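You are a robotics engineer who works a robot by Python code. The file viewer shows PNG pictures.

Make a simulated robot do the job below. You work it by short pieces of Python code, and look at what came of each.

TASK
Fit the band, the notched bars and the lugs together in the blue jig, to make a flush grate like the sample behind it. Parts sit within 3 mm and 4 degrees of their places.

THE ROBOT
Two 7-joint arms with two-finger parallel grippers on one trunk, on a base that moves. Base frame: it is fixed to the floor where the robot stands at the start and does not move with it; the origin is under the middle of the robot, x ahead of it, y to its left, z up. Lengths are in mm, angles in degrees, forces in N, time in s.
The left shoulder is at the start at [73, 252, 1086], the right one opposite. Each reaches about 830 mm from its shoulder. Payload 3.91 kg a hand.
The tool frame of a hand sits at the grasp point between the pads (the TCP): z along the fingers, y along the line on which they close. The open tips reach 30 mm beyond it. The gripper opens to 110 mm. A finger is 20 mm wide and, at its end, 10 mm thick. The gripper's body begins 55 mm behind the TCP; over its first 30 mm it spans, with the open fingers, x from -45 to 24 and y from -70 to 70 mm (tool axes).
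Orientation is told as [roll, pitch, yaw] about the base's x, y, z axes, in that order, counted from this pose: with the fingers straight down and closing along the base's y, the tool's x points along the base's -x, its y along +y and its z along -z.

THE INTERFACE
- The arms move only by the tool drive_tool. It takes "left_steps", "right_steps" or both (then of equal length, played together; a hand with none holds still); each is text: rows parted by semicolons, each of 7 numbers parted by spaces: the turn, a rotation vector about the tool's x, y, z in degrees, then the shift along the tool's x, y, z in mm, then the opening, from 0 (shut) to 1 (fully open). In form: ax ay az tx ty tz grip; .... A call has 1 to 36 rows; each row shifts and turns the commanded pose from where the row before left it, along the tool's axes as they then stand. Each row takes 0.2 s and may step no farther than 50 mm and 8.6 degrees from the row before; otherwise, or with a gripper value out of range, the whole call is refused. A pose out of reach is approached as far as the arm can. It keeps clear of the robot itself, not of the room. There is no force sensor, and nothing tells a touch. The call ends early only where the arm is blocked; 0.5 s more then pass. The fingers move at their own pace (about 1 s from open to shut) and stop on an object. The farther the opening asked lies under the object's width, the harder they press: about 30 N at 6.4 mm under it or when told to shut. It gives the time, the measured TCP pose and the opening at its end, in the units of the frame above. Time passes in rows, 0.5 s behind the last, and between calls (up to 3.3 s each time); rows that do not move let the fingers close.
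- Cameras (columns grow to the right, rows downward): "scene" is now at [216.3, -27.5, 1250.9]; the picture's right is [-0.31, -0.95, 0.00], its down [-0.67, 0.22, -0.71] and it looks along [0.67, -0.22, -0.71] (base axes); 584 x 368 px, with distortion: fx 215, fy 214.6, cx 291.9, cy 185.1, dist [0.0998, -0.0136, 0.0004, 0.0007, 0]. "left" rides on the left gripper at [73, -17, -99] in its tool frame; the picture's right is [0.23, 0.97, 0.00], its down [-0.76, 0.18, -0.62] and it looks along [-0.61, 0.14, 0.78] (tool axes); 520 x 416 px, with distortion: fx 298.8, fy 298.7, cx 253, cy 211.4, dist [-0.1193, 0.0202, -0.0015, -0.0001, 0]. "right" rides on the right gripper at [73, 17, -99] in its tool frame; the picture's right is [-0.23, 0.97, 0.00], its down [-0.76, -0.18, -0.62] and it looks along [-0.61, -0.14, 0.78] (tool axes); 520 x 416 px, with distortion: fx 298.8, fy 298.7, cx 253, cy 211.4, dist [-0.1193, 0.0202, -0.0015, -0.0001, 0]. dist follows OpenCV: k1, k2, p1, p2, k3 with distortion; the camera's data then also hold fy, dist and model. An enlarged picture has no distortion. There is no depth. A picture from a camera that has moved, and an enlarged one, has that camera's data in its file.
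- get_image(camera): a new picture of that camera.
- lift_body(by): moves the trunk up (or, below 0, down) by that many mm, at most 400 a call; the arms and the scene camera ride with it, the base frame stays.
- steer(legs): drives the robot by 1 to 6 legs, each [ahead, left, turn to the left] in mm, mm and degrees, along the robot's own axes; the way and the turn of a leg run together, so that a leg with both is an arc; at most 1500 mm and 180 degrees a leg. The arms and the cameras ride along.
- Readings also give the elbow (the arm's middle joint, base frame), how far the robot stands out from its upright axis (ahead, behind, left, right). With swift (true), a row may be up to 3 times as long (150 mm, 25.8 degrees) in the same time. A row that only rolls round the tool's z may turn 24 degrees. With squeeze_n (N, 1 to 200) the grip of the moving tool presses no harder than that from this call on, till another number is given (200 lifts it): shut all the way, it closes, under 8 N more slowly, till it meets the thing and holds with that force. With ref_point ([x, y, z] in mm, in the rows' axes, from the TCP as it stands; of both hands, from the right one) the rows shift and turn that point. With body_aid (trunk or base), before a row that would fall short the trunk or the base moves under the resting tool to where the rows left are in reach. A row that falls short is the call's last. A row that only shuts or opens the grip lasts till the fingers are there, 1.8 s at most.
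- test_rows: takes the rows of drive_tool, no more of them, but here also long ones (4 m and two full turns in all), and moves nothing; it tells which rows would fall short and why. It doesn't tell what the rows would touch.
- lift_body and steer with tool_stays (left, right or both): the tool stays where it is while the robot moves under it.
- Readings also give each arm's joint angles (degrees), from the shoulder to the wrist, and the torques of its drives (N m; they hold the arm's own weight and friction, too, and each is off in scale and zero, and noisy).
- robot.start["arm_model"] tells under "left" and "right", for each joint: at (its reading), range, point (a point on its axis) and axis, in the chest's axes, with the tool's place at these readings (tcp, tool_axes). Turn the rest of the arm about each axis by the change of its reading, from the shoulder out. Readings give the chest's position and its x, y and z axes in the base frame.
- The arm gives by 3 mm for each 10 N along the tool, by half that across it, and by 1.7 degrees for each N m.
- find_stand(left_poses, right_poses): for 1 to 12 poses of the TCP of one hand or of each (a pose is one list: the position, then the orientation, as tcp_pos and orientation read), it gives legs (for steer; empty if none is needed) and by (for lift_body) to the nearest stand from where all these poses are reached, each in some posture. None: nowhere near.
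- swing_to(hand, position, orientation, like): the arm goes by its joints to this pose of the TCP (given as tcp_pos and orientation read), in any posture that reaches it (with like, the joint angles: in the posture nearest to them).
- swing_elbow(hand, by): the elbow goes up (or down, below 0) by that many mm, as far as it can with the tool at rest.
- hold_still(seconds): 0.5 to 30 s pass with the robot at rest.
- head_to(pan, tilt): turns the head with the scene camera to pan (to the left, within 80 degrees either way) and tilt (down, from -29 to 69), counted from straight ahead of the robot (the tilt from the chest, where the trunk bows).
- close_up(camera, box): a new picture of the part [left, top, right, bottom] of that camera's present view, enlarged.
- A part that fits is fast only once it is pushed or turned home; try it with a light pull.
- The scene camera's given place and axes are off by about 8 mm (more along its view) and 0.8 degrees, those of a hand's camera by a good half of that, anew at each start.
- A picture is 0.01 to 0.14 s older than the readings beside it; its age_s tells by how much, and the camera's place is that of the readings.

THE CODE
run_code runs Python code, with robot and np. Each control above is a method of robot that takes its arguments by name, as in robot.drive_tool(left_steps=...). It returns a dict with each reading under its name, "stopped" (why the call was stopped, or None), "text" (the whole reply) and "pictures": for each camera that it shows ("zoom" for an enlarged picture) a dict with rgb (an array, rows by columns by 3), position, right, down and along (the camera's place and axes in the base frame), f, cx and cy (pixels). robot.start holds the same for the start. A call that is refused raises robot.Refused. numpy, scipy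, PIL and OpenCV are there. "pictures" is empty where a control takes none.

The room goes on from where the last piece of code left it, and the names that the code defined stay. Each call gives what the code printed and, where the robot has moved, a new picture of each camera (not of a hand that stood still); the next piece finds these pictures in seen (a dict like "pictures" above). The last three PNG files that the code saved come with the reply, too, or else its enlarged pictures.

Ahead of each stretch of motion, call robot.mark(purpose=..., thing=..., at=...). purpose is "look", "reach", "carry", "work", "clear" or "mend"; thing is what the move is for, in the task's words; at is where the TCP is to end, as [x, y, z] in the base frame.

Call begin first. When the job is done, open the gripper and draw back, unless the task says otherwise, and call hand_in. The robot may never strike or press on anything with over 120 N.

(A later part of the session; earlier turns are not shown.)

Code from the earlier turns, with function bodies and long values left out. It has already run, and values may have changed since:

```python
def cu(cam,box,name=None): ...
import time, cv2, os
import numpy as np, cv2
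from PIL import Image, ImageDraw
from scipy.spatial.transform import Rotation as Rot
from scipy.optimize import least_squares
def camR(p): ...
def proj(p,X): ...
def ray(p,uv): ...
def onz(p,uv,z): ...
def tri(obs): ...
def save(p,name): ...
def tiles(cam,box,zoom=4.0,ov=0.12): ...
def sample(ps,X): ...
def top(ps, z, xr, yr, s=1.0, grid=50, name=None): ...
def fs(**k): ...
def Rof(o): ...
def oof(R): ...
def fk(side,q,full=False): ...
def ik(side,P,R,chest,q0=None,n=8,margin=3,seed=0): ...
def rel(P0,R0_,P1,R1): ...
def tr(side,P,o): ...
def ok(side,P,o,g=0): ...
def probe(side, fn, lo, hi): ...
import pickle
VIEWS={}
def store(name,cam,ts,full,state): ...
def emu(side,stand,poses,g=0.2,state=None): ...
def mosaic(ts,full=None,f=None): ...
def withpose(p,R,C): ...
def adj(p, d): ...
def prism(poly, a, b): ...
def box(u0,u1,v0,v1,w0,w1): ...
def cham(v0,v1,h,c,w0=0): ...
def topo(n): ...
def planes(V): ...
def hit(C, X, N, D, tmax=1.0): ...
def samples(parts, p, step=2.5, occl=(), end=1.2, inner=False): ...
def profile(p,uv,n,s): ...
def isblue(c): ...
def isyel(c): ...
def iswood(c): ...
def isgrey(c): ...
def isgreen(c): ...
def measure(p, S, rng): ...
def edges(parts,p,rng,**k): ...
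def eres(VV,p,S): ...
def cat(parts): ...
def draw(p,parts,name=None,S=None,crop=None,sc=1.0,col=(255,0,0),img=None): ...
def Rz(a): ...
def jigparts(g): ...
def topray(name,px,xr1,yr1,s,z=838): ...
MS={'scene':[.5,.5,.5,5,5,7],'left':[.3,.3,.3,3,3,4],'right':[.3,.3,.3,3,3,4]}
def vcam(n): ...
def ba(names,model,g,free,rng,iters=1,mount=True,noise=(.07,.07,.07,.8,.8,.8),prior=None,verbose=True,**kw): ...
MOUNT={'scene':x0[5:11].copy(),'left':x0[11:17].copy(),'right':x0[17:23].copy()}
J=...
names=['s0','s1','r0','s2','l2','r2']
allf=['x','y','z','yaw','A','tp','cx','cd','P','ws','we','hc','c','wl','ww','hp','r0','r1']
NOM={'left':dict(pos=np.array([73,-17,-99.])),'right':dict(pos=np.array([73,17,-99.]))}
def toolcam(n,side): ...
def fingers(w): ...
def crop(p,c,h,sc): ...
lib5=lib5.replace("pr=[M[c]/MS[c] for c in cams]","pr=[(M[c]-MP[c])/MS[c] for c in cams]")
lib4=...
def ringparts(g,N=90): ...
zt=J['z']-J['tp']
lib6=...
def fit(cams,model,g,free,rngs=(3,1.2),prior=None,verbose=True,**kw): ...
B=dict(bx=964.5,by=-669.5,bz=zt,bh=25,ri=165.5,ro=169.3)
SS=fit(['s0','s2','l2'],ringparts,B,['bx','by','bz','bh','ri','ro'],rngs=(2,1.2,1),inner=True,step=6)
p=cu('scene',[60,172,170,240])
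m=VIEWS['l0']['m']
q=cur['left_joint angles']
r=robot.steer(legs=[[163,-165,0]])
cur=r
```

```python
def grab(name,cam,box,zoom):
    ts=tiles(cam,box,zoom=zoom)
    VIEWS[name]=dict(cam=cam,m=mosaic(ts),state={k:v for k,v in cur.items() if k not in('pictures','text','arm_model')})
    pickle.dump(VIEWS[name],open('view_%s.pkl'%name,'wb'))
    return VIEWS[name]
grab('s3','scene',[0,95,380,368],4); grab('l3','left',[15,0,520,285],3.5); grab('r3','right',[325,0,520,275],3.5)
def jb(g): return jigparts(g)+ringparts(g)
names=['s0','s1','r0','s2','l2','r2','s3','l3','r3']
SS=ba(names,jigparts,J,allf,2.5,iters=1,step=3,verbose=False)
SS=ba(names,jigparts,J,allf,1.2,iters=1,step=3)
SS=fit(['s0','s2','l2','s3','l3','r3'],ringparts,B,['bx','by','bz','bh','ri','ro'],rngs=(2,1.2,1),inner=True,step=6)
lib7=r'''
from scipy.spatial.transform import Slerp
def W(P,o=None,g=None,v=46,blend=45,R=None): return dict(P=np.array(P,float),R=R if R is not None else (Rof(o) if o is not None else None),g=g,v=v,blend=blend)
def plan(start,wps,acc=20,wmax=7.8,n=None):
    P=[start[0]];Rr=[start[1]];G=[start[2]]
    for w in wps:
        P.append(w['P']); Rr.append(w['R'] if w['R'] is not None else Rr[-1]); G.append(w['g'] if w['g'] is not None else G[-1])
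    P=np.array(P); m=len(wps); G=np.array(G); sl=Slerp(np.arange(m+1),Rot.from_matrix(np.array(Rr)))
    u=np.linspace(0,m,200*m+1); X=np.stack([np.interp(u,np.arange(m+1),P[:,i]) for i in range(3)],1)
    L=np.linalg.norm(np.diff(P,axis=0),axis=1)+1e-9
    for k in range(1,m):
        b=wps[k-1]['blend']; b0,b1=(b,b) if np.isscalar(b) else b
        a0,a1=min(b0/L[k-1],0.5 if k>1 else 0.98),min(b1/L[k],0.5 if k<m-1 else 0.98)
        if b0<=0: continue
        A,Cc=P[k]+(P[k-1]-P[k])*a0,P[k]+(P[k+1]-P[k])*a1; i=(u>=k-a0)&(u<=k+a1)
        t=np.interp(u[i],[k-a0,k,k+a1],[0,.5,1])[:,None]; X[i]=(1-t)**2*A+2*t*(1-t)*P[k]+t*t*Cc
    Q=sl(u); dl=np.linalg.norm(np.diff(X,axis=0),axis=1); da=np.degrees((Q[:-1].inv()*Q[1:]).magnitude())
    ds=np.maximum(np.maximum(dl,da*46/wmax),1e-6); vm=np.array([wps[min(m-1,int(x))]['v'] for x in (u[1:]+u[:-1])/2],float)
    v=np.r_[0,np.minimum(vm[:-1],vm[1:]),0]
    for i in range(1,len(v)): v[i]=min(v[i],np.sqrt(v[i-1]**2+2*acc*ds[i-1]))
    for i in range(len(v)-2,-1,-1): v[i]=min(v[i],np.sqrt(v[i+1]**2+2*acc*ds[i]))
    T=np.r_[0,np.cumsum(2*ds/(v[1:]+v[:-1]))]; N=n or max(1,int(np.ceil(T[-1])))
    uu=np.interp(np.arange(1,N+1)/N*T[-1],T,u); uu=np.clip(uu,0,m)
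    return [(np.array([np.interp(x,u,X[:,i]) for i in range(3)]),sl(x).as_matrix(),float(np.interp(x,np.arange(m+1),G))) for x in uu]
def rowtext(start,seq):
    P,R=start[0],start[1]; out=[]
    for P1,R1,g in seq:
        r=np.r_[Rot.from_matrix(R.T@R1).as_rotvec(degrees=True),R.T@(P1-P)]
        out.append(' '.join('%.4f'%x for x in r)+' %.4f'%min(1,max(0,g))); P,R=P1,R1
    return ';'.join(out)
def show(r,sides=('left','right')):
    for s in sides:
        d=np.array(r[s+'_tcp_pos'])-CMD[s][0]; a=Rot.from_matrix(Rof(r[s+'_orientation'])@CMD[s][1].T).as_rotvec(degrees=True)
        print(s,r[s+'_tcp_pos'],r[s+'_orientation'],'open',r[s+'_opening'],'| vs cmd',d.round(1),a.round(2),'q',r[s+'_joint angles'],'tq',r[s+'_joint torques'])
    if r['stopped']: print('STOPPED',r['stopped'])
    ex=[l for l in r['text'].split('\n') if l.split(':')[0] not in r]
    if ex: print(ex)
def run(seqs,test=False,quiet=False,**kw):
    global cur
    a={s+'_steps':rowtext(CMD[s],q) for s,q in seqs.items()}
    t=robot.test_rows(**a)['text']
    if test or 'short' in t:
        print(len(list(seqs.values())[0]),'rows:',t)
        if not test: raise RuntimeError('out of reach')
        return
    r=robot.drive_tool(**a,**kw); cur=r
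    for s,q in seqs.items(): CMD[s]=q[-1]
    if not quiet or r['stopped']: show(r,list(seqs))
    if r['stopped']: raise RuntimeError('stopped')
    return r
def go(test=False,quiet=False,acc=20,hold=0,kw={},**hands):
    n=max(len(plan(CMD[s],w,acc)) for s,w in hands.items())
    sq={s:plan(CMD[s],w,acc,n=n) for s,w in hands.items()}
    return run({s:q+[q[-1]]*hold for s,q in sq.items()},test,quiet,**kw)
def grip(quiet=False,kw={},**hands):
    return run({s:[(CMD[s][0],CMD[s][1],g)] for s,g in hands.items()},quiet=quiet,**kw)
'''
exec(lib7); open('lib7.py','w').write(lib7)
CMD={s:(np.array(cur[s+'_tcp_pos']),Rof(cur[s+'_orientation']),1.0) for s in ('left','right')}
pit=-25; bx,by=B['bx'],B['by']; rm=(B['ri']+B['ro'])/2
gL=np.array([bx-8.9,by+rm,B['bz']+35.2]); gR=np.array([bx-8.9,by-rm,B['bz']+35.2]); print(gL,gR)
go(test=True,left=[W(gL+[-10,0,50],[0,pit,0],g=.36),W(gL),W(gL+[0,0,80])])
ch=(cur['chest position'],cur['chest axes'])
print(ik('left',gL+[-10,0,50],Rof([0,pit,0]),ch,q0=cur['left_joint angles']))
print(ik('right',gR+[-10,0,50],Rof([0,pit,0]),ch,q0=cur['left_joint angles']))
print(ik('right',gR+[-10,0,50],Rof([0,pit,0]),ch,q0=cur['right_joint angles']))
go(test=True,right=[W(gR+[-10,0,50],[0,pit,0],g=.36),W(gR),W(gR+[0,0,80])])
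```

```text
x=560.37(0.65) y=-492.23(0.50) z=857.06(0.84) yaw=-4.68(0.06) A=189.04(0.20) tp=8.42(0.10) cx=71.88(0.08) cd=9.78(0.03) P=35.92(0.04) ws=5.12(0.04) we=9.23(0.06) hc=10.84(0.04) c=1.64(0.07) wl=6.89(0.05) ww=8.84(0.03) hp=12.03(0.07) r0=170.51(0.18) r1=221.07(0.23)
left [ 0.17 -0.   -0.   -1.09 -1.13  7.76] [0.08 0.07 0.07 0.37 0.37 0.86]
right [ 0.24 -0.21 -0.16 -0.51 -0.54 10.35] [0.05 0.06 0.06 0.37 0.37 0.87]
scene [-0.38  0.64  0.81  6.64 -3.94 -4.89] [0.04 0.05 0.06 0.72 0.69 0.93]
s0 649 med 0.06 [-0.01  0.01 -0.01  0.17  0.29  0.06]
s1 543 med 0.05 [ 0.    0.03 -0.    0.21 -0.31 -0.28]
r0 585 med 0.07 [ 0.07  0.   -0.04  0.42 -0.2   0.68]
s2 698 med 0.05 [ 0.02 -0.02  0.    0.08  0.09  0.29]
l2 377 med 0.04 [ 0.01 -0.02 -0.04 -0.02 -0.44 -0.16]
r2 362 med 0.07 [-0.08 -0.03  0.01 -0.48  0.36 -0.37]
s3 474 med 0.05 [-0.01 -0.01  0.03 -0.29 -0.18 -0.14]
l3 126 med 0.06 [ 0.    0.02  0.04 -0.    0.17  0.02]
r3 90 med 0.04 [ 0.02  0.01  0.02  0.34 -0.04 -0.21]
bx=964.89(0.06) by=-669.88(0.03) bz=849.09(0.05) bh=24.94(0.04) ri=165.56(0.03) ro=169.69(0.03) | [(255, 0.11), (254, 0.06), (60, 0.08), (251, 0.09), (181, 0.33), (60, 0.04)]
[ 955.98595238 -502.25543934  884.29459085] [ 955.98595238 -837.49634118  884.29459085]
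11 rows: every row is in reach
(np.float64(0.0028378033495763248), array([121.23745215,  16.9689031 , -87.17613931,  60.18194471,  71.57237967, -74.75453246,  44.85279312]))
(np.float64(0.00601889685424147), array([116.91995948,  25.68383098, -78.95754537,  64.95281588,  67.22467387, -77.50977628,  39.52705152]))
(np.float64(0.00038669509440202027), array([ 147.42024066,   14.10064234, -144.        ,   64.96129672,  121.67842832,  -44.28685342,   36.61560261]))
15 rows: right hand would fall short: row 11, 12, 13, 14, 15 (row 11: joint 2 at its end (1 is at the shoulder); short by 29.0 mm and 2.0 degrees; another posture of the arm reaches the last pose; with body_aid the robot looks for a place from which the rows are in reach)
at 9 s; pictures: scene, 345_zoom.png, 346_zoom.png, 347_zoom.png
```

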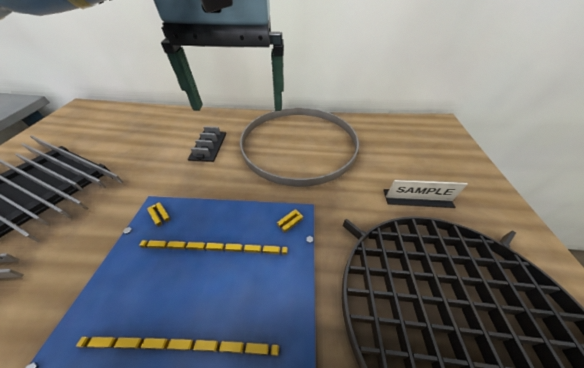

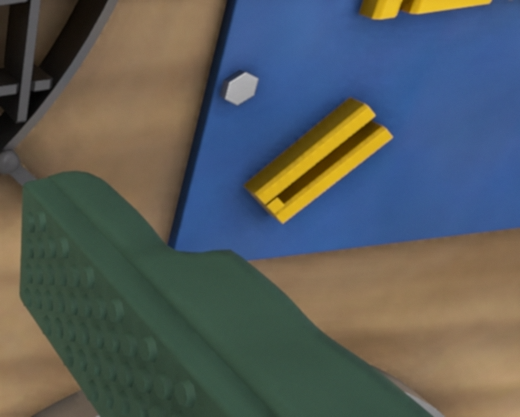

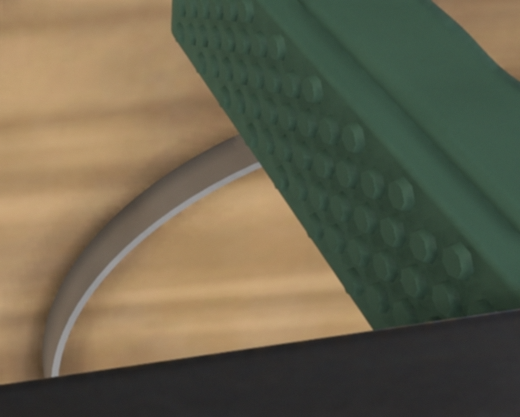

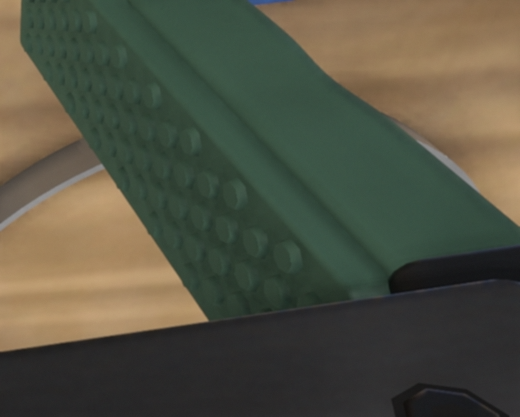

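```python
robot.mark(purpose='reach',thing='band',at=[float(x) for x in gR])
Pm=[840,-838,1050]; om=[0,-18,0]
e,ql=ik('right',Pm,Rof(om),ch,q0=[122,25,-78,75,80,-90,45]); print(e,ql)
r=robot.swing_to(hand='right',position=Pm,orientation=om,like=[float(x) for x in ql]); cur=r
CMD['right']=(np.array(Pm,float),Rof(om),1.0); show(r); print(r['time'],r['chest position'],r['right_elbow'])
go(test=True,left=[W(gL+[-8,0,45],[0,pit,0],g=.36),W(gL),W(gL+[0,0,80])],right=[W(gR+[-8,0,45],[0,pit,0],g=.36),W(gR),W(gR+[0,0,80])])
```

```text
5.982388714073356e-05 [128.00086086  34.70952314 -76.08282977  86.20985901  80.65804478 -97.11620978  50.10787771]
left [753.5, -567.9, 1112.8] [0.0, 0.1, 0.2] open 109.9 | vs cmd [ 0.6 -2.  -1.2] [ 0.1  0.1 -0.1] q [137.2, 15.6, -74.8, 76.7, 101.7, -112.2, 65.5] tq [19.01, -0.23, 7.56, -1.3, -0.04, 0.31, 0.01]
right [840.0, -840.1, 1050.1] [-0.1, -18.0, -0.1] open 110.0 | vs cmd [ 0.  -2.1  0.1] [-0.1   0.   -0.13] q [127.2, 34.2, -73.3, 86.4, 79.3, -99.4, 50.2] tq [18.38, 0.64, 8.02, 0.26, -0.31, 0.29, 0.02]
13.7 [280.4, -639.3, 1092.9] [588.5, -1053.7, 1121.8]
11 rows: every row is in reach
at 14 s; pictures: scene, right
```

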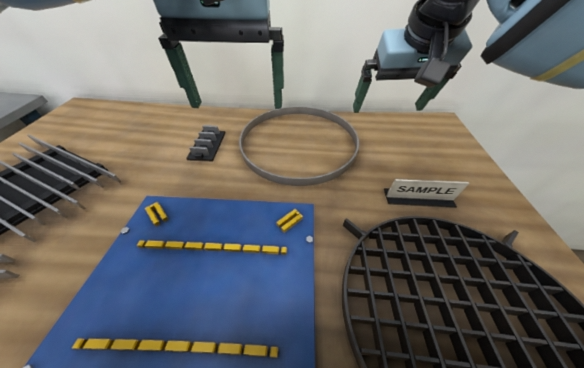

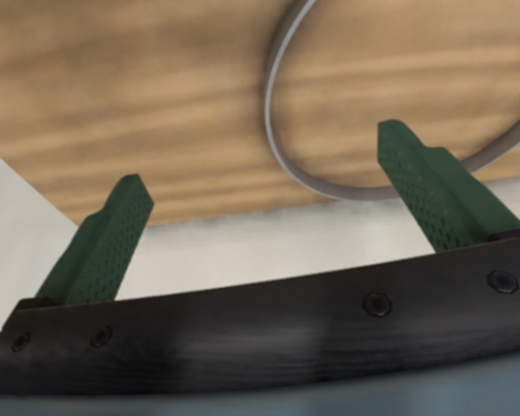

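```python
robot.mark(purpose='reach',thing='band',at=[float(x) for x in gL])
hov=np.array([-6,0,40])
r=go(left=[W(gL+hov,[0,pit,0],g=.33)],right=[W(gR+hov,[0,pit,0],g=.33)])
print(r['time'],r['chest position'],r['pictures'].keys())
grab('l4','left',[60,0,460,285],2.6); grab('r4','right',[60,0,460,285],2.6); grab('s4','scene',[130,95,400,260],4)
for i,n in enumerate(['l4','r4','s4']): draw(vcam(n),ringparts(B),'abc'[i]+'.png')
```

```text
left [951.7, -503.2, 924.8] [0.3, -25.0, -0.3] open 36.5 | vs cmd [ 1.7 -0.9  0.5] [ 0.27 -0.   -0.17] q [124.1, 16.5, -94.0, 59.0, 76.6, -70.6, 45.0] tq [23.0, -0.98, 7.87, -1.27, -0.24, 0.55, -0.01]
right [950.8, -837.4, 924.3] [0.0, -24.8, 0.0] open 36.1 | vs cmd [0.8 0.1 0. ] [0.  0.2 0. ] q [116.0, 24.9, -77.7, 63.7, 66.1, -77.5, 38.8] tq [21.67, 1.19, 7.39, 1.77, -0.27, 0.24, 0.07]
16.4 [279.6, -637.7, 1093.2] dict_keys([])
at 16 s; pictures: scene, right, left, a.png, b.png, c.png
```

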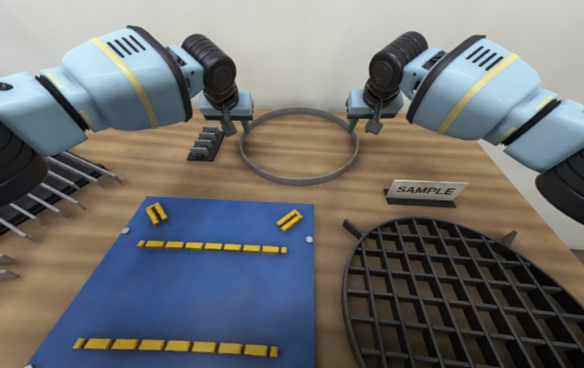

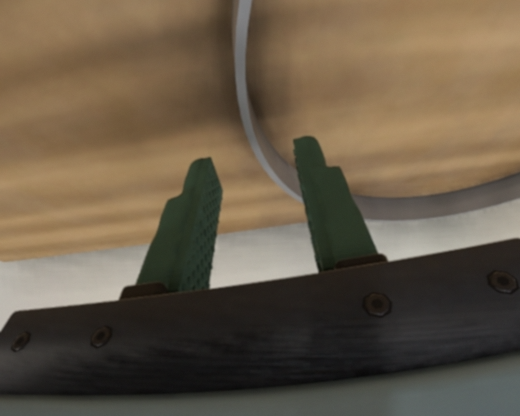

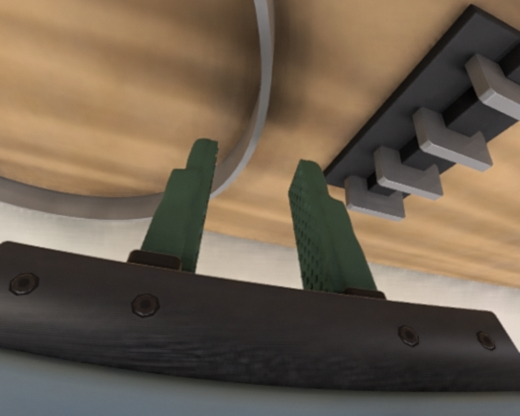

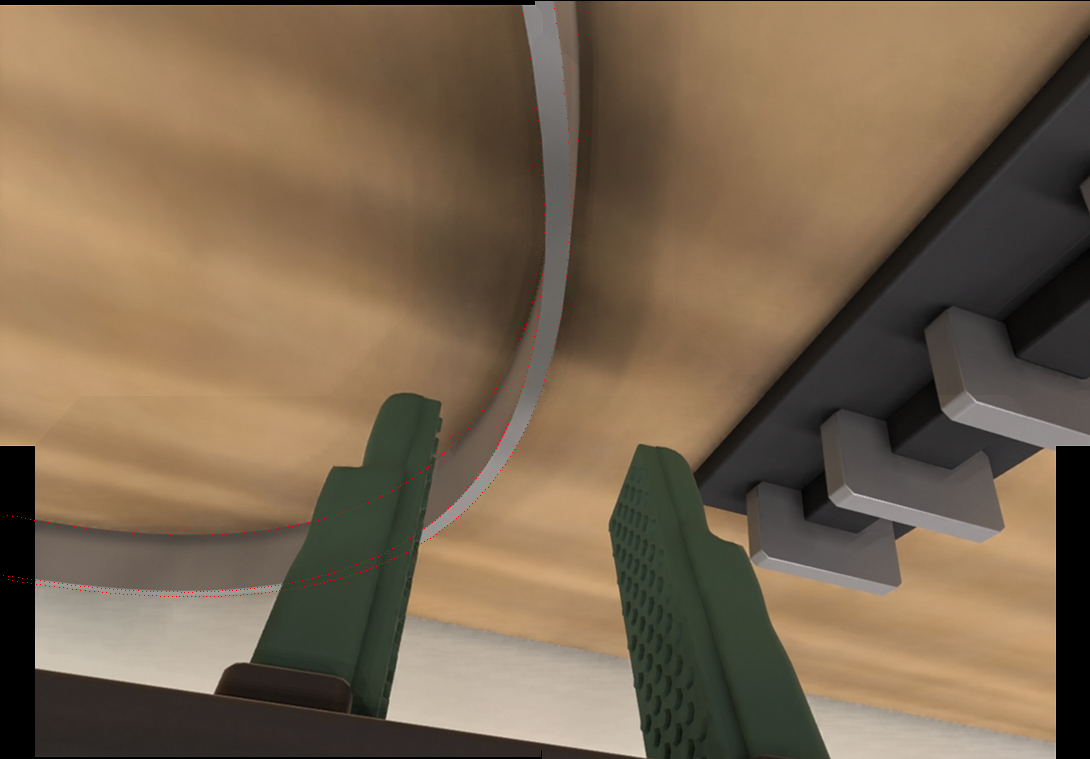

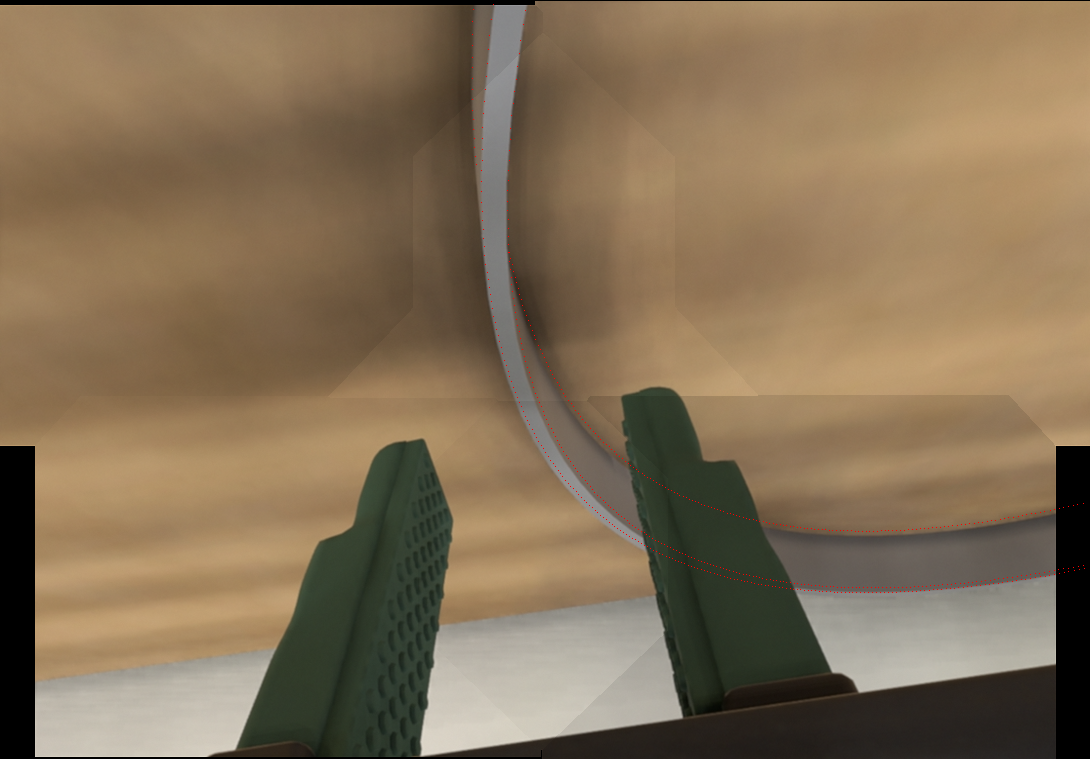

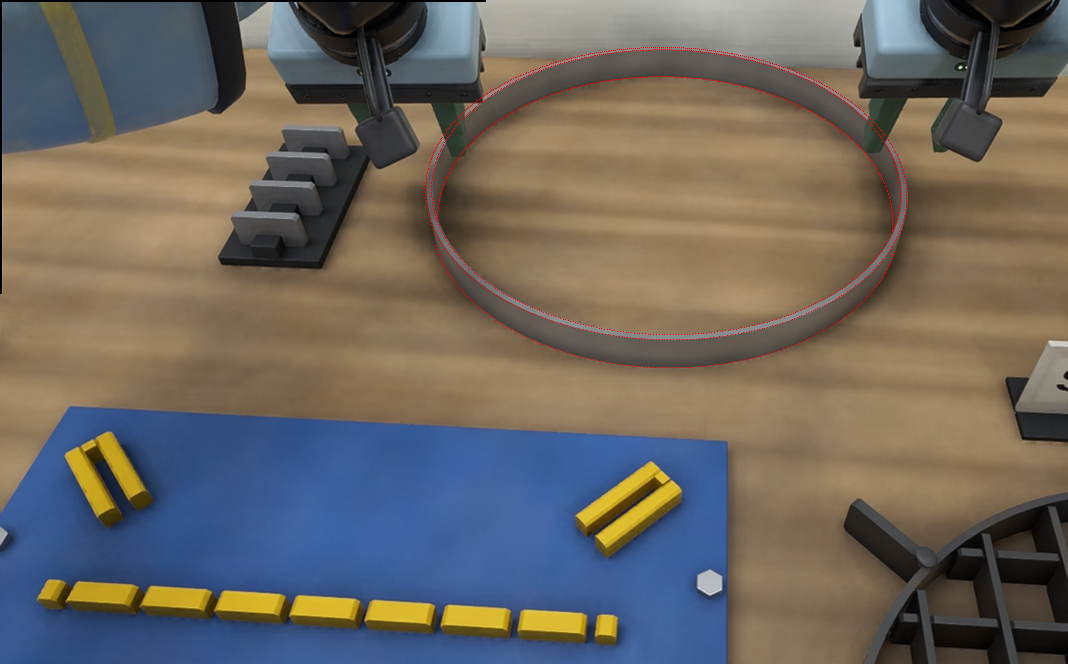

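```python
G=dict(J); G.update(B)
names=['s0','s1','r0','s2','l2','r2','s3','l3','r3','l4','r4','s4']
bf=['bx','by','bz','bh','ri','ro']
def jb(g): return jigparts(g)+ringparts(g)
lib4=lib4.replace("if fr[f0]!=fr[f1] or (inner and fr[f0]):","if fr[f0]!=fr[f1] or ((inner or tag=='ring') and fr[f0]):"); exec(lib4); open('lib4.py','w').write(lib4)
t0=time.time()
SS=ba(names,jb,G,['x','y','z','yaw']+bf,2.0,step=4,verbose=False)
SS=ba(names,jb,G,allf+bf,1.2,step=4); print(time.time()-t0)
for k in J: J[k]=G[k]
for k in B: B[k]=G[k]
lib8=r'''
def tcam(side,p=None):
    q=dict(p or {}); return adj(withpose(q,NOM[side]['R'],NOM[side]['pos']),MOUNT[side])
def toolof(side,p):
    t=tcam(side); R=camR(p).T@camR(t); return p['position']-R@t['position'],R
def camof(side,P,R,m):
    t=tcam(side); return withpose(m,camR(t)@R.T,P+R@t['position'])
def rv(R): return Rot.from_matrix(R).as_rotvec(degrees=True)
'''
exec(lib8); open('lib8.py','w').write(lib8)
for s,n in (('left','l4'),('right','r4')):
    P,R=toolof(s,vcam(n)); print(s,P.round(1),oof(R).round(2),(P-CMD[s][0]).round(1))
```

```text
x=560.56(0.59) y=-491.99(0.43) z=856.84(0.69) yaw=-4.68(0.04) A=189.27(0.16) tp=8.39(0.12) cx=71.96(0.06) cd=9.80(0.04) P=35.96(0.03) ws=5.12(0.06) we=9.23(0.09) hc=10.85(0.05) c=1.52(0.09) wl=6.90(0.05) ww=8.85(0.04) hp=11.96(0.08) r0=170.70(0.15) r1=221.35(0.19) bx=965.68(0.70) by=-669.85(0.50) bz=848.74(0.70) bh=24.96(0.03) ri=165.74(0.14) ro=169.86(0.14)
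left [ 0.16  0.07  0.   -1.26 -0.92  7.58] [0.05 0.06 0.06 0.36 0.35 0.77]
right [ 0.22 -0.2  -0.14 -0.46 -0.68  9.75] [0.05 0.05 0.05 0.36 0.36 0.78]
scene [-0.39  0.64  0.81  6.21 -4.04 -5.18] [0.03 0.04 0.05 0.64 0.59 0.82]
s0 960 med 0.06 [-0.01  0.01  0.    0.04  0.32 -0.19]
s1 375 med 0.05 [ 0.01  0.04 -0.   -0.06  0.14 -0.29]
r0 420 med 0.06 [ 0.08 -0.01 -0.06  0.78 -0.16  0.95]
s2 1006 med 0.04 [ 0.01 -0.01  0.    0.18 -0.05  0.24]
l2 384 med 0.04 [ 0.02 -0.05 -0.03  0.2  -0.31 -0.03]
r2 306 med 0.06 [-0.07 -0.05 -0.02 -0.53  0.48  0.02]
s3 840 med 0.05 [-0.02 -0.01  0.01  0.04 -0.39  0.12]
l3 460 med 0.04 [-0.    0.06  0.03 -0.76  0.65  0.08]
r3 188 med 0.05 [-0.   -0.02  0.02  0.2  -0.1   0.08]
l4 125 med 0.05 [-0.01 -0.    0.01 -0.13  0.24 -0.27]
r4 118 med 0.12 [ 0.01  0.06  0.05  0.02 -0.67 -1.21]
s4 725 med 0.05 [ 0.   -0.02  0.   -0.03 -0.13  0.05]
15.393046140670776
left [ 951.1 -501.4  923.3] [  0.08 -25.1   -0.35] [ 1.1  0.9 -1. ]
right [ 949.2 -836.5  925.2] [  0.22 -24.9    0.02] [-0.8  1.   0.9]
at 16 s; pictures: none, as the robot has not moved
```

```python
def rebase(side,P,R): CMD[side]=(np.array(P,float),np.array(R),CMD[side][2])
for s,n in (('left','l4'),('right','r4')): rebase(s,*toolof(s,vcam(n)))
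bx,by=B['bx'],B['by']; rm=(B['ri']+B['ro'])/2
gL=np.array([bx-8.9,by+rm,B['bz']+35.2]); gR=np.array([bx-8.9,by-rm,B['bz']+35.2])
robot.mark(purpose='reach',thing='band',at=[float(x) for x in gL])
r=go(left=[W(gL,[0,pit,0],g=.2,v=22)],right=[W(gR,[0,pit,0],g=.2,v=22)])
r=grip(left=0,right=0)
robot.mark(purpose='carry',thing='band',at=[552,-324,893])
up=np.array([-25,0,75])
r=go(left=[W(gL+[0,0,25],v=15,blend=15),W(gL+up,v=25)],right=[W(gR+[0,0,25],v=15,blend=15),W(gR+up,v=25)])
print(r['time'],r['chest position'])
```

```text
left [958.1, -506.7, 884.9] [0.2, -25.1, 0.3] open 21.4 | vs cmd [ 1.3 -4.6  1. ] [ 0.18 -0.1   0.38] q [120.0, 14.8, -94.4, 55.8, 74.3, -67.5, 45.2] tq [23.96, -1.48, 7.39, -0.81, -0.22, 0.57, -0.02]
right [957.9, -841.3, 883.3] [0.1, -25.3, 0.0] open 22.1 | vs cmd [ 1.1 -3.7 -0.6] [ 0.09 -0.3   0.04] q [112.8, 24.3, -79.8, 61.2, 64.9, -72.2, 38.4] tq [22.51, 1.02, 7.28, 1.38, -0.25, 0.32, 0.02]
left [958.2, -506.2, 884.9] [0.2, -25.1, 0.2] open 3.6 | vs cmd [ 1.4 -4.1  1. ] [ 0.18 -0.1   0.28] q [120.0, 14.8, -94.4, 55.8, 74.3, -67.4, 45.2] tq [23.35, -1.47, 7.27, -0.76, -0.19, 0.57, 0.04]
right [958.3, -840.6, 882.6] [0.0, -25.3, 0.0] open 3.4 | vs cmd [ 1.5 -3.  -1.3] [ 0.  -0.3 -0. ] q [112.9, 24.1, -79.9, 61.1, 64.8, -72.3, 38.6] tq [22.05, 1.69, 6.97, 0.66, -0.47, 0.08, -0.03]
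left [932.2, -505.5, 959.0] [0.4, -24.9, 0.2] open 3.6 | vs cmd [ 0.4 -3.4  0.1] [0.36 0.1  0.37] q [126.5, 19.1, -92.6, 65.8, 76.7, -75.0, 48.9] tq [25.49, -2.91, 10.19, -1.15, -0.19, 1.11, -0.03]
right [932.1, -841.1, 956.8] [-0.3, -25.2, 0.0] open 3.4 | vs cmd [ 0.3 -3.5 -2.1] [-0.27 -0.2  -0.13] q [117.8, 27.9, -77.1, 70.4, 66.7, -81.4, 41.9] tq [24.28, -0.84, 9.38, 2.09, -0.08, 0.78, 0.01]
20.2 [280.6, -637.9, 1097.9]
at 20 s; pictures: scene, right, left
```

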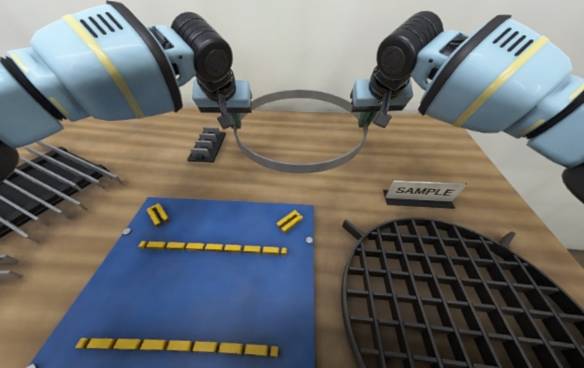

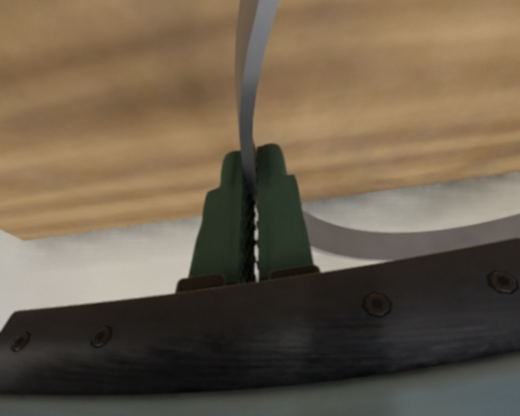

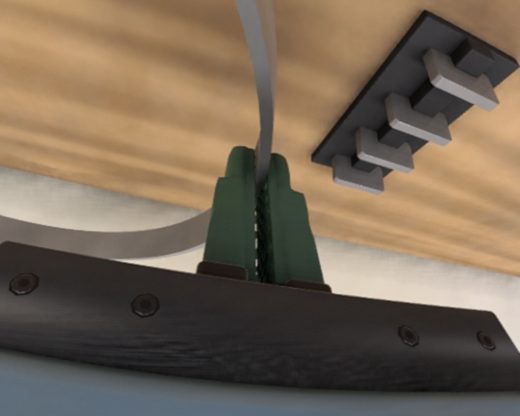

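```python
grab('l5','left',[60,0,520,285],2.6); grab('r5','right',[60,0,460,285],2.6); grab('s5','scene',[130,85,400,270],4)
print(cur['text'])
SS=ba(['s5'],jigparts,J,[],2.5,mount=False,step=4); SS=ba(['s5'],jigparts,J,[],1.2,mount=False,step=4)
B5=dict(B); B5.update(bx=B['bx']-25,by=B['by']-3,bz=B['bz']+74,rx=0,ry=0)
SS=fit(['s5'],ringparts,B5,['bx','by','bz','rx','ry'],rngs=(5,3,1.5,1),step=6)
for i,n in enumerate(['l5','r5','s5']): draw(vcam(n),ringparts(B5),'abc'[i]+'.png')
for s,n in (('left','l5'),('right','r5')):
    P,R=toolof(s,vcam(n)); print(s,P.round(1),oof(R).round(2),(P-CMD[s][0]).round(1))
```

```text
time: 20.2
left_tcp_pos: [932.2, -505.5, 959.0]
left_orientation: [0.4, -24.9, 0.2]
left_opening: 3.6
left_joint angles: [126.5, 19.1, -92.6, 65.8, 76.7, -75.0, 48.9]
left_joint torques: [25.49, -2.91, 10.19, -1.15, -0.19, 1.11, -0.03]
left_elbow: [615.4, -309.7, 1121.9]
right_tcp_pos: [932.1, -841.1, 956.8]
right_orientation: [-0.3, -25.2, 0.0]
right_opening: 3.4
right_joint angles: [117.8, 27.9, -77.1, 70.4, 66.7, -81.4, 41.9]
right_joint torques: [24.28, -0.84, 9.38, 2.09, -0.08, 0.78, 0.01]
right_elbow: [604.6, -1018.0, 1076.6]
left joints allow a turn about the tool's z of: [220.0, -120.0]
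right joints allow a turn about the tool's z of: [180.0, -210.0]
trunk travel left (down, up): [-350.0, 164.0]
robot x, y, heading: [222.2, -643.0, 0.6]
stands out: [730.0, 305.0, 402.0, 457.0]
chest position: [280.6, -637.9, 1097.9]
chest axes: [[0.8602, 0.0037, -0.51], [-0.0043, 1.0, 0.0], [0.51, 0.0022, 0.8602]]
head pan, tilt: [0.0, 47.9]

s5 243 med 0.04 [ 0.03 -0.01 -0.   -0.24  0.1   0.21]

s5 246 med 0.04 [ 0.03 -0.01 -0.   -0.24  0.13  0.21]
bx=940.34(0.15) by=-670.85(0.04) bz=922.31(0.11) rx=-0.04(0.02) ry=0.10(0.02) | [(233, 0.07)]
left [ 930.5 -503.4  957.8] [  0.13 -24.83   0.29] [-1.3 -1.4 -1.1]
right [ 932.1 -839.6  956.9] [ -0.32 -25.09   0.03] [ 0.3 -1.9 -2.1]
at 20 s; pictures: a.png, b.png, c.png
```

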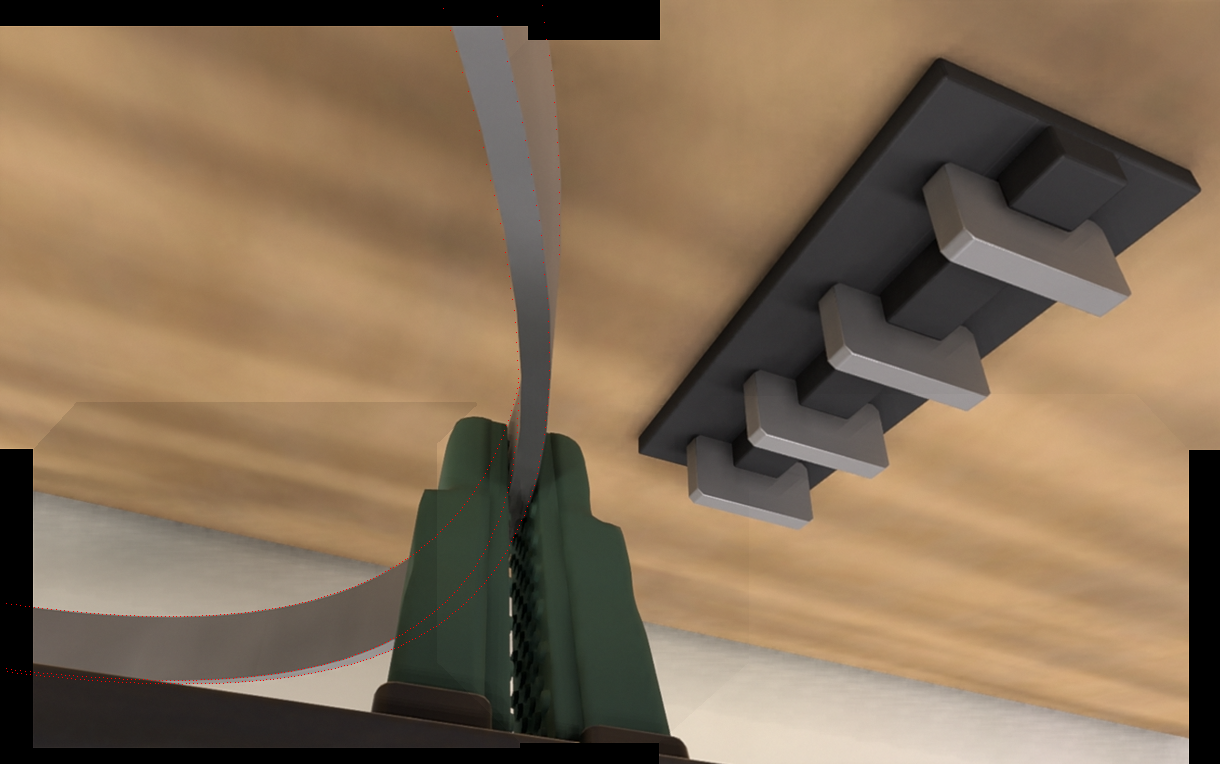

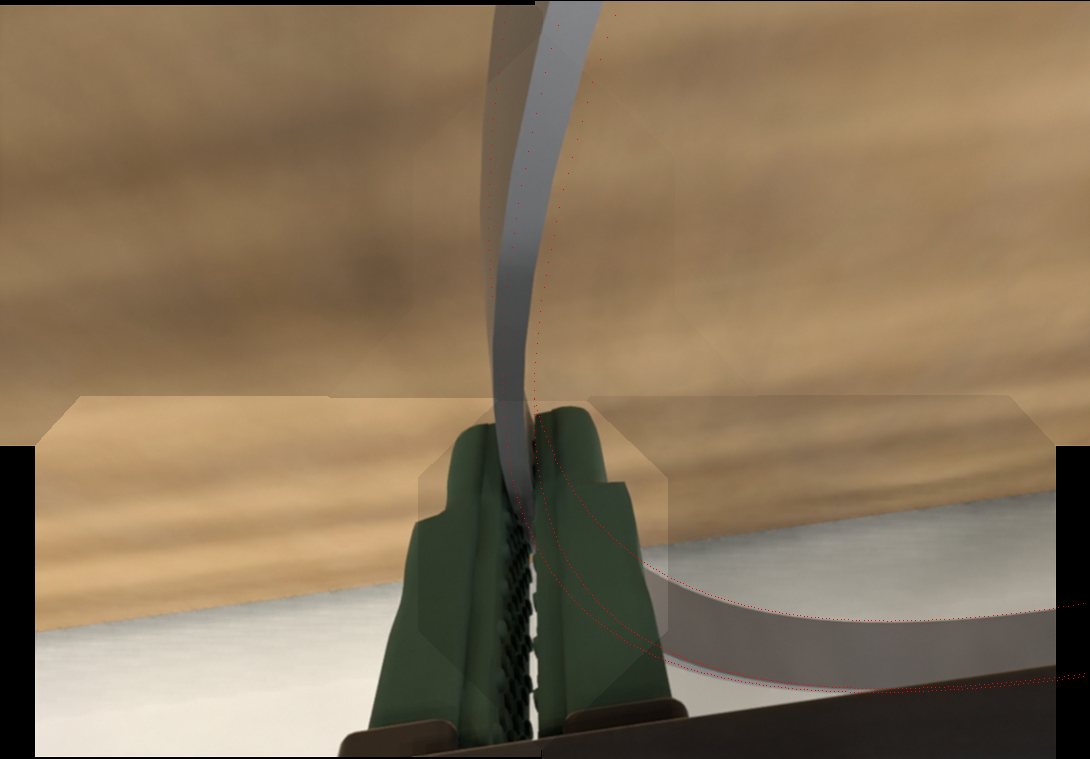

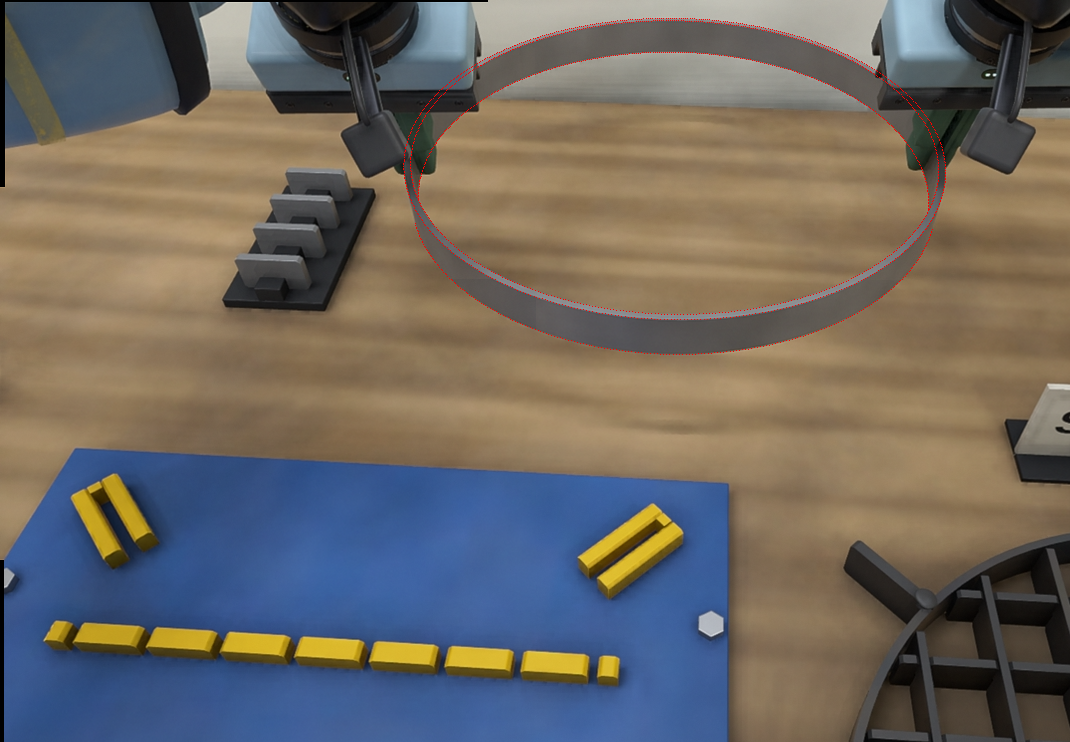

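```python
top(vcam('s0'),881,[380,980],[-260,180],s=2,name='a.png')
top(vcam('s2'),881,[380,980],[-260,180],s=2,name='b.png')
top(vcam('l0'),881,[380,980],[-260,180],s=2,name='c.png');
```

```text
at 20 s; pictures: a.png, b.png, c.png
```

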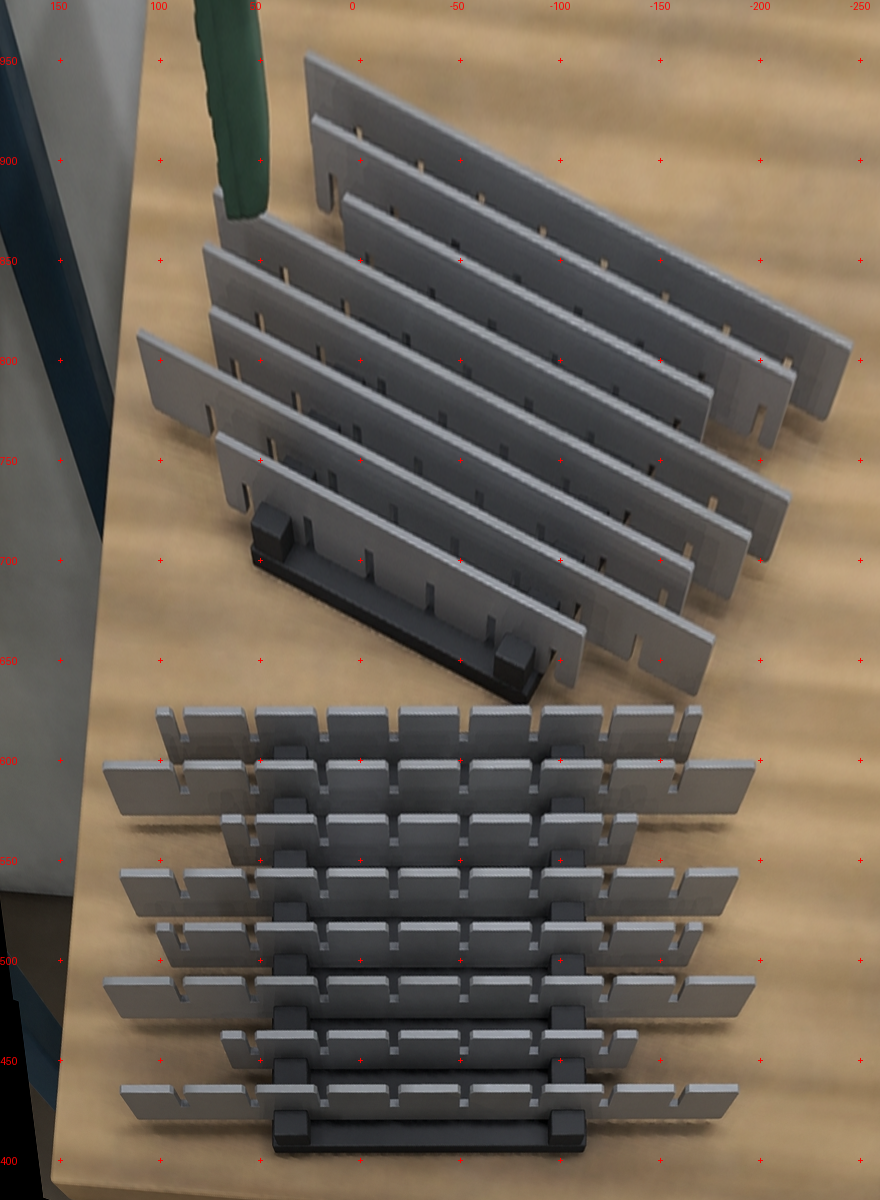

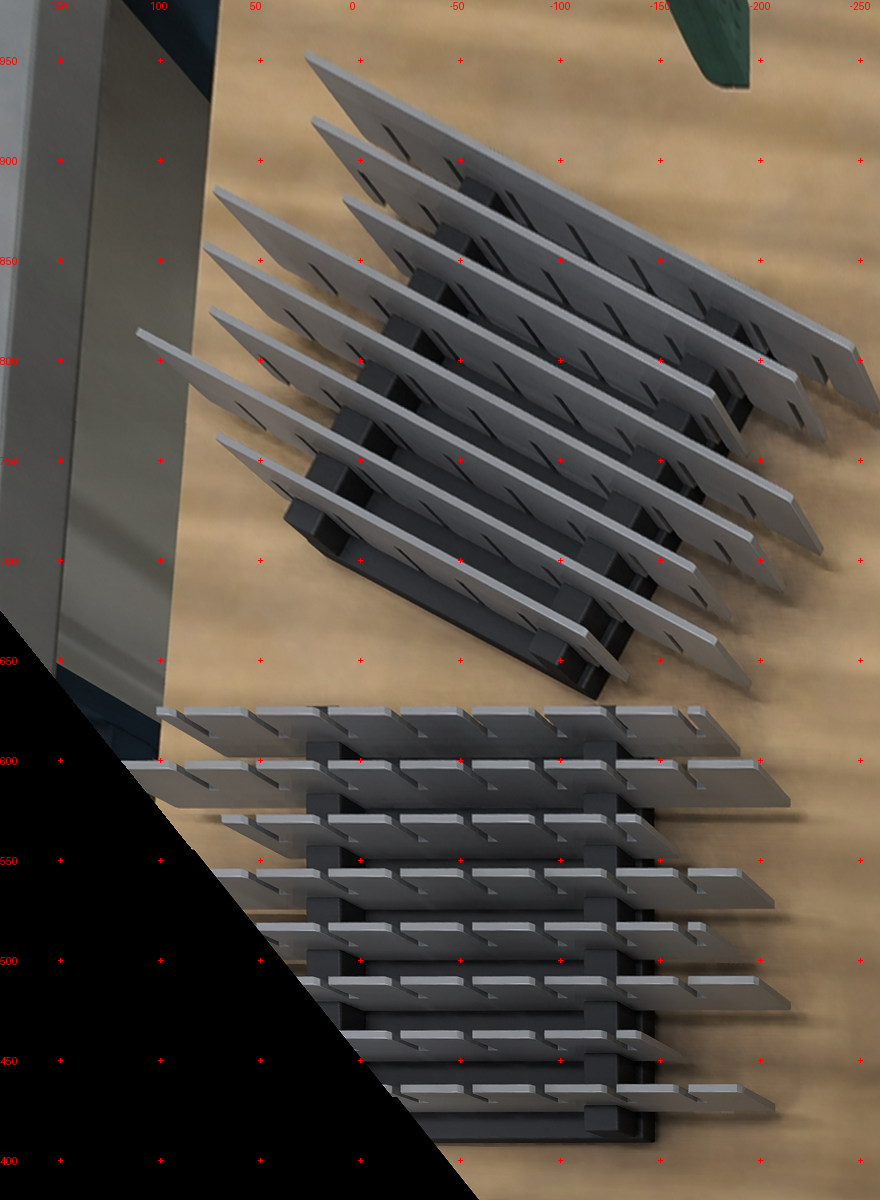

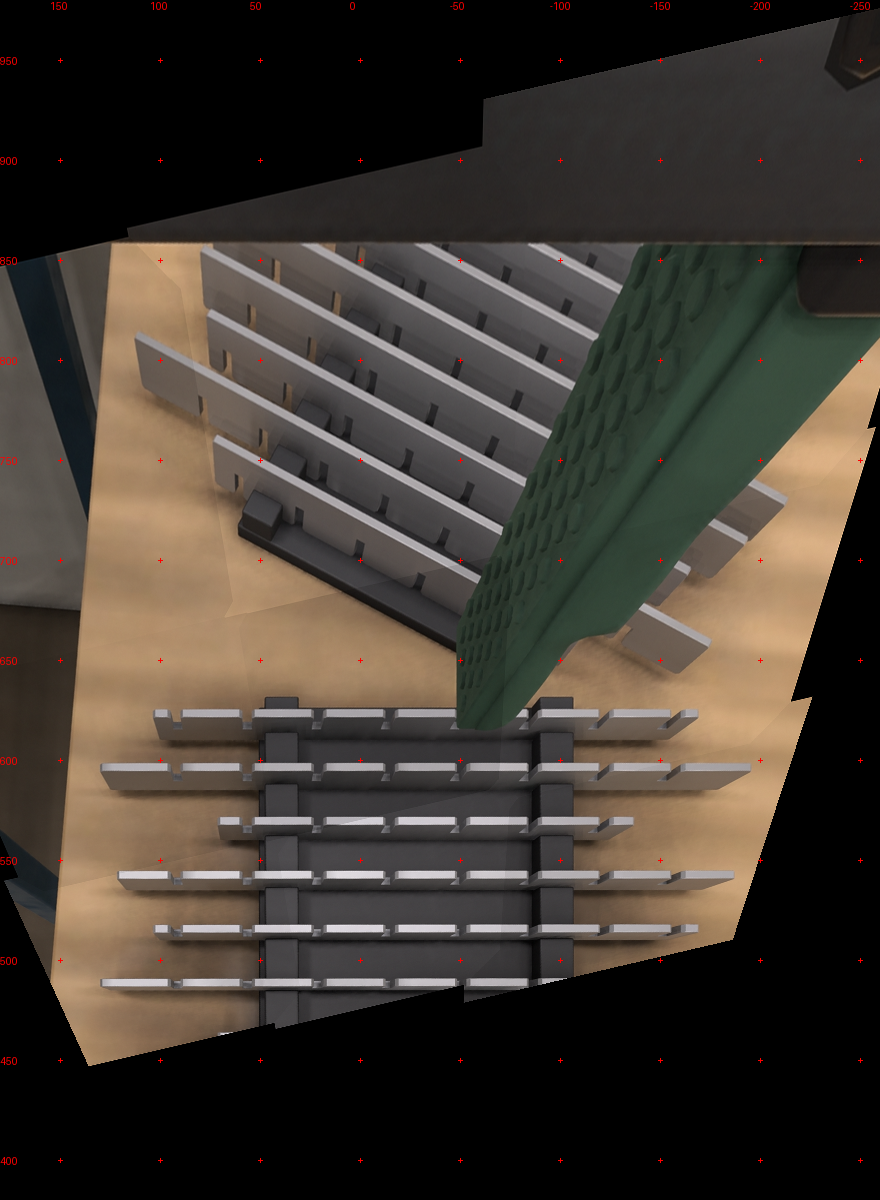

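```python
lib4=lib4.replace('''def planes(V):
    F,E=topo(len(V)//2); c=V.mean(0); N=[];D=[]
    for f in F:
        n=np.cross(V[f[1]]-V[f[0]],V[f[2]]-V[f[1]]); n/=np.linalg.norm(n)+1e-12
        if n@(V[f[0]]-c)<0: n=-n
        N.append(n); D.append(n@V[f[0]])
    return np.array(N),np.array(D)''','''def planes(V):
    n=len(V)//2; a=V[n]-V[0]; a=a/np.linalg.norm(a); P=V[:n]; Q=np.roll(P,-1,0)
    sg=np.sign(np.cross(P-P[0],Q-P[0]).sum(0)@a); S=np.cross(Q-P,a)*sg; S/=np.linalg.norm(S,axis=1,keepdims=True)+1e-12
    N=np.r_[[-a,a],S]; return N,np.r_[-a@V[0],a@V[n],(S*P).sum(1)]''')
lib4=lib4.replace("S.append((off+a,off+b,(end+s*(L-2*end))/L,k,fr[f0]!=fr[f1]))","S.append((off+a,off+b,(end+s*(L-2*end))/L,k,fr[f0]!=fr[f1],*(N[f0]+N[f1])))")
lib4=lib4.replace("a,b,t,k,X,uv,sil=a[ok],b[ok],t[ok],k[ok],X[ok],uv[ok],sil[ok]","a,b,t,k,X,uv,sil,NN=a[ok],b[ok],t[ok],k[ok],X[ok],uv[ok],sil[ok],S[ok,5:8]")
lib4=lib4.replace("cen=np.array([V.mean(0) for V,_ in parts])[k]; ci=X+(cen-X)*0.02","ci=X-NN*0.3")
lib4=lib4.replace("        m=(k!=j)\n","        m=(k!=j)\n        if parts[j][1]=='steel': continue\n")
lib4+=r'''
BAR=dict(t=4.0,h=25.0,nw=5.0,nd=12.9,nc=1.5,ec=1.2,P=36.0)
def barlocal(L,up,b=BAR):
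    # local: u along, v thickness, w up; origin at the bottom centre
    n=8 if L>240 else 6; h=b['h']; e=b['ec']; c=b['nc']; w=b['nw']/2; us=(np.arange(n)-(n-1)/2)*b['P']; zb=h-b['nd']
    po=[(L/2-e,h),(L/2,h-e),(L/2,e),(L/2-e,0),(-L/2+e,0),(-L/2,e),(-L/2,h-e),(-L/2+e,h)]
    for u in us: po+=[(u-w-c,h),(u-w,h-c),(u-w,zb),(u+w,zb),(u+w,h-c),(u+w+c,h)]
    ed=np.r_[-L/2,np.c_[us-w,us+w].ravel(),L/2].reshape(-1,2)
    pl=[(po,'steel'),([(-L/2+e,0),(L/2-e,0),(L/2,e),(L/2,zb),(-L/2,zb),(-L/2,e)],'_s')]+[(cham(u0,u1,h,c,zb),'_s') for u0,u1 in ed]
    out=[]
    for po,tag in pl:
        V=prism(po,-b['t']/2,b['t']/2)[:,[1,0,2]]
        if not up: V=V*[1,1,-1]+[0,0,h]
        out.append((V,tag))
    return out
def place(parts,P,R): return [(V@R.T+P,t) for V,t in parts]
'''
exec(lib4); open('lib4.py','w').write(lib4)
LO=[2,0,3,1,2,0,3,1]; UP=[0,3,1,2,3,0,1,2]
def rackparts(g,order,up,which=range(8)):
    R=Rz(g['a']); P=[]; b=dict(BAR); b.update({k:g[k] for k in BAR if k in g})
    for i in which:
        P+=place(barlocal(g['L%d'%order[i]],up,b),np.array([g['x'],g['y'],g['z']])+R@[0,-(i-3.5)*g['rp'],0],R)
    return P
LEN=dict(L0=209,L1=274,L2=310,L3=326)
K1=dict(x=530.5,y=-34.6,z=856.8,a=90,rp=27,**LEN,**BAR)
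K2=dict(x=797,y=-64.8,z=856.8,a=62,rp=27,**LEN,**BAR)
m1=lambda g:rackparts(g,LO,True); m2=lambda g:rackparts(g,UP,False)
t0=time.time()
# l0 sees no jig: fit its own noise after the rack is known from the others
SS=fit(['s0','s1','s2','l2'],m1,K1,['x','y','z','a','rp','L0','L1','L2','L3'],rngs=(1.5,1),inner=True,step=4)
SS=fit(['s0','s2','s3','l2'],m2,K2,['x','y','z','a','rp','L0','L1','L2','L3'],rngs=(2,1.5,1),inner=True,step=4)
S_=ba(['l0'],m1,K1,[],1.8,mount=False,step=4,inner=True,iters=2);S_=ba(['l0'],m1,K1,[],1.0,mount=False,step=4,inner=True)
SS=fit(['l0','s0','s1','s2','l2'],m1,K1,['x','y','z','a','rp','L0','L1','L2','L3','t','nw','nd','nc','P','h'],rngs=(1,.8),inner=True,step=2,end=.6)
print(time.time()-t0)
draw(vcam('l0'),m1(K1),'a.png',S=SS[0],crop=[500,40,1383,720],sc=1.5)
draw(vcam('s2'),m2(K2),'b.png',crop=[350,100,950,520],sc=2);
```

```text
x=530.33(0.02) y=-34.38(0.02) z=856.28(0.03) a=90.07(0.01) rp=26.96(0.01) L0=209.39(0.16) L1=274.28(0.16) L2=310.43(0.18) L3=327.42(0.17) | [(1897, 0.11), (1796, 0.14), (1487, 0.12), (466, 0.23)]
x=796.49(0.03) y=-64.66(0.03) z=856.37(0.02) a=61.80(0.01) rp=26.99(0.00) L0=209.36(0.24) L1=274.39(0.24) L2=310.10(0.23) L3=327.08(0.23) | [(1472, 0.13), (1770, 0.11), (1297, 0.11), (799, 0.22)]

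l0 1152 med 0.10 [ 0.07 -0.07 -0.05 -0.67  1.32 -0.33]

l0 1083 med 0.08 [ 0.09 -0.07 -0.05 -0.71  1.34 -0.17]
x=530.30(0.01) y=-34.38(0.01) z=856.74(0.02) a=90.08(0.00) rp=26.97(0.00) L0=209.33(0.07) L1=274.23(0.07) L2=310.38(0.08) L3=327.38(0.08) t=4.03(0.01) nw=4.86(0.02) nd=12.74(0.03) nc=1.48(0.02) P=35.98(0.00) h=24.50(0.02) | [(2169, 0.07), (3931, 0.07), (3721, 0.09), (3072, 0.06), (958, 0.25)]
24.09409213066101
at 20 s; pictures: a.png, b.png
```

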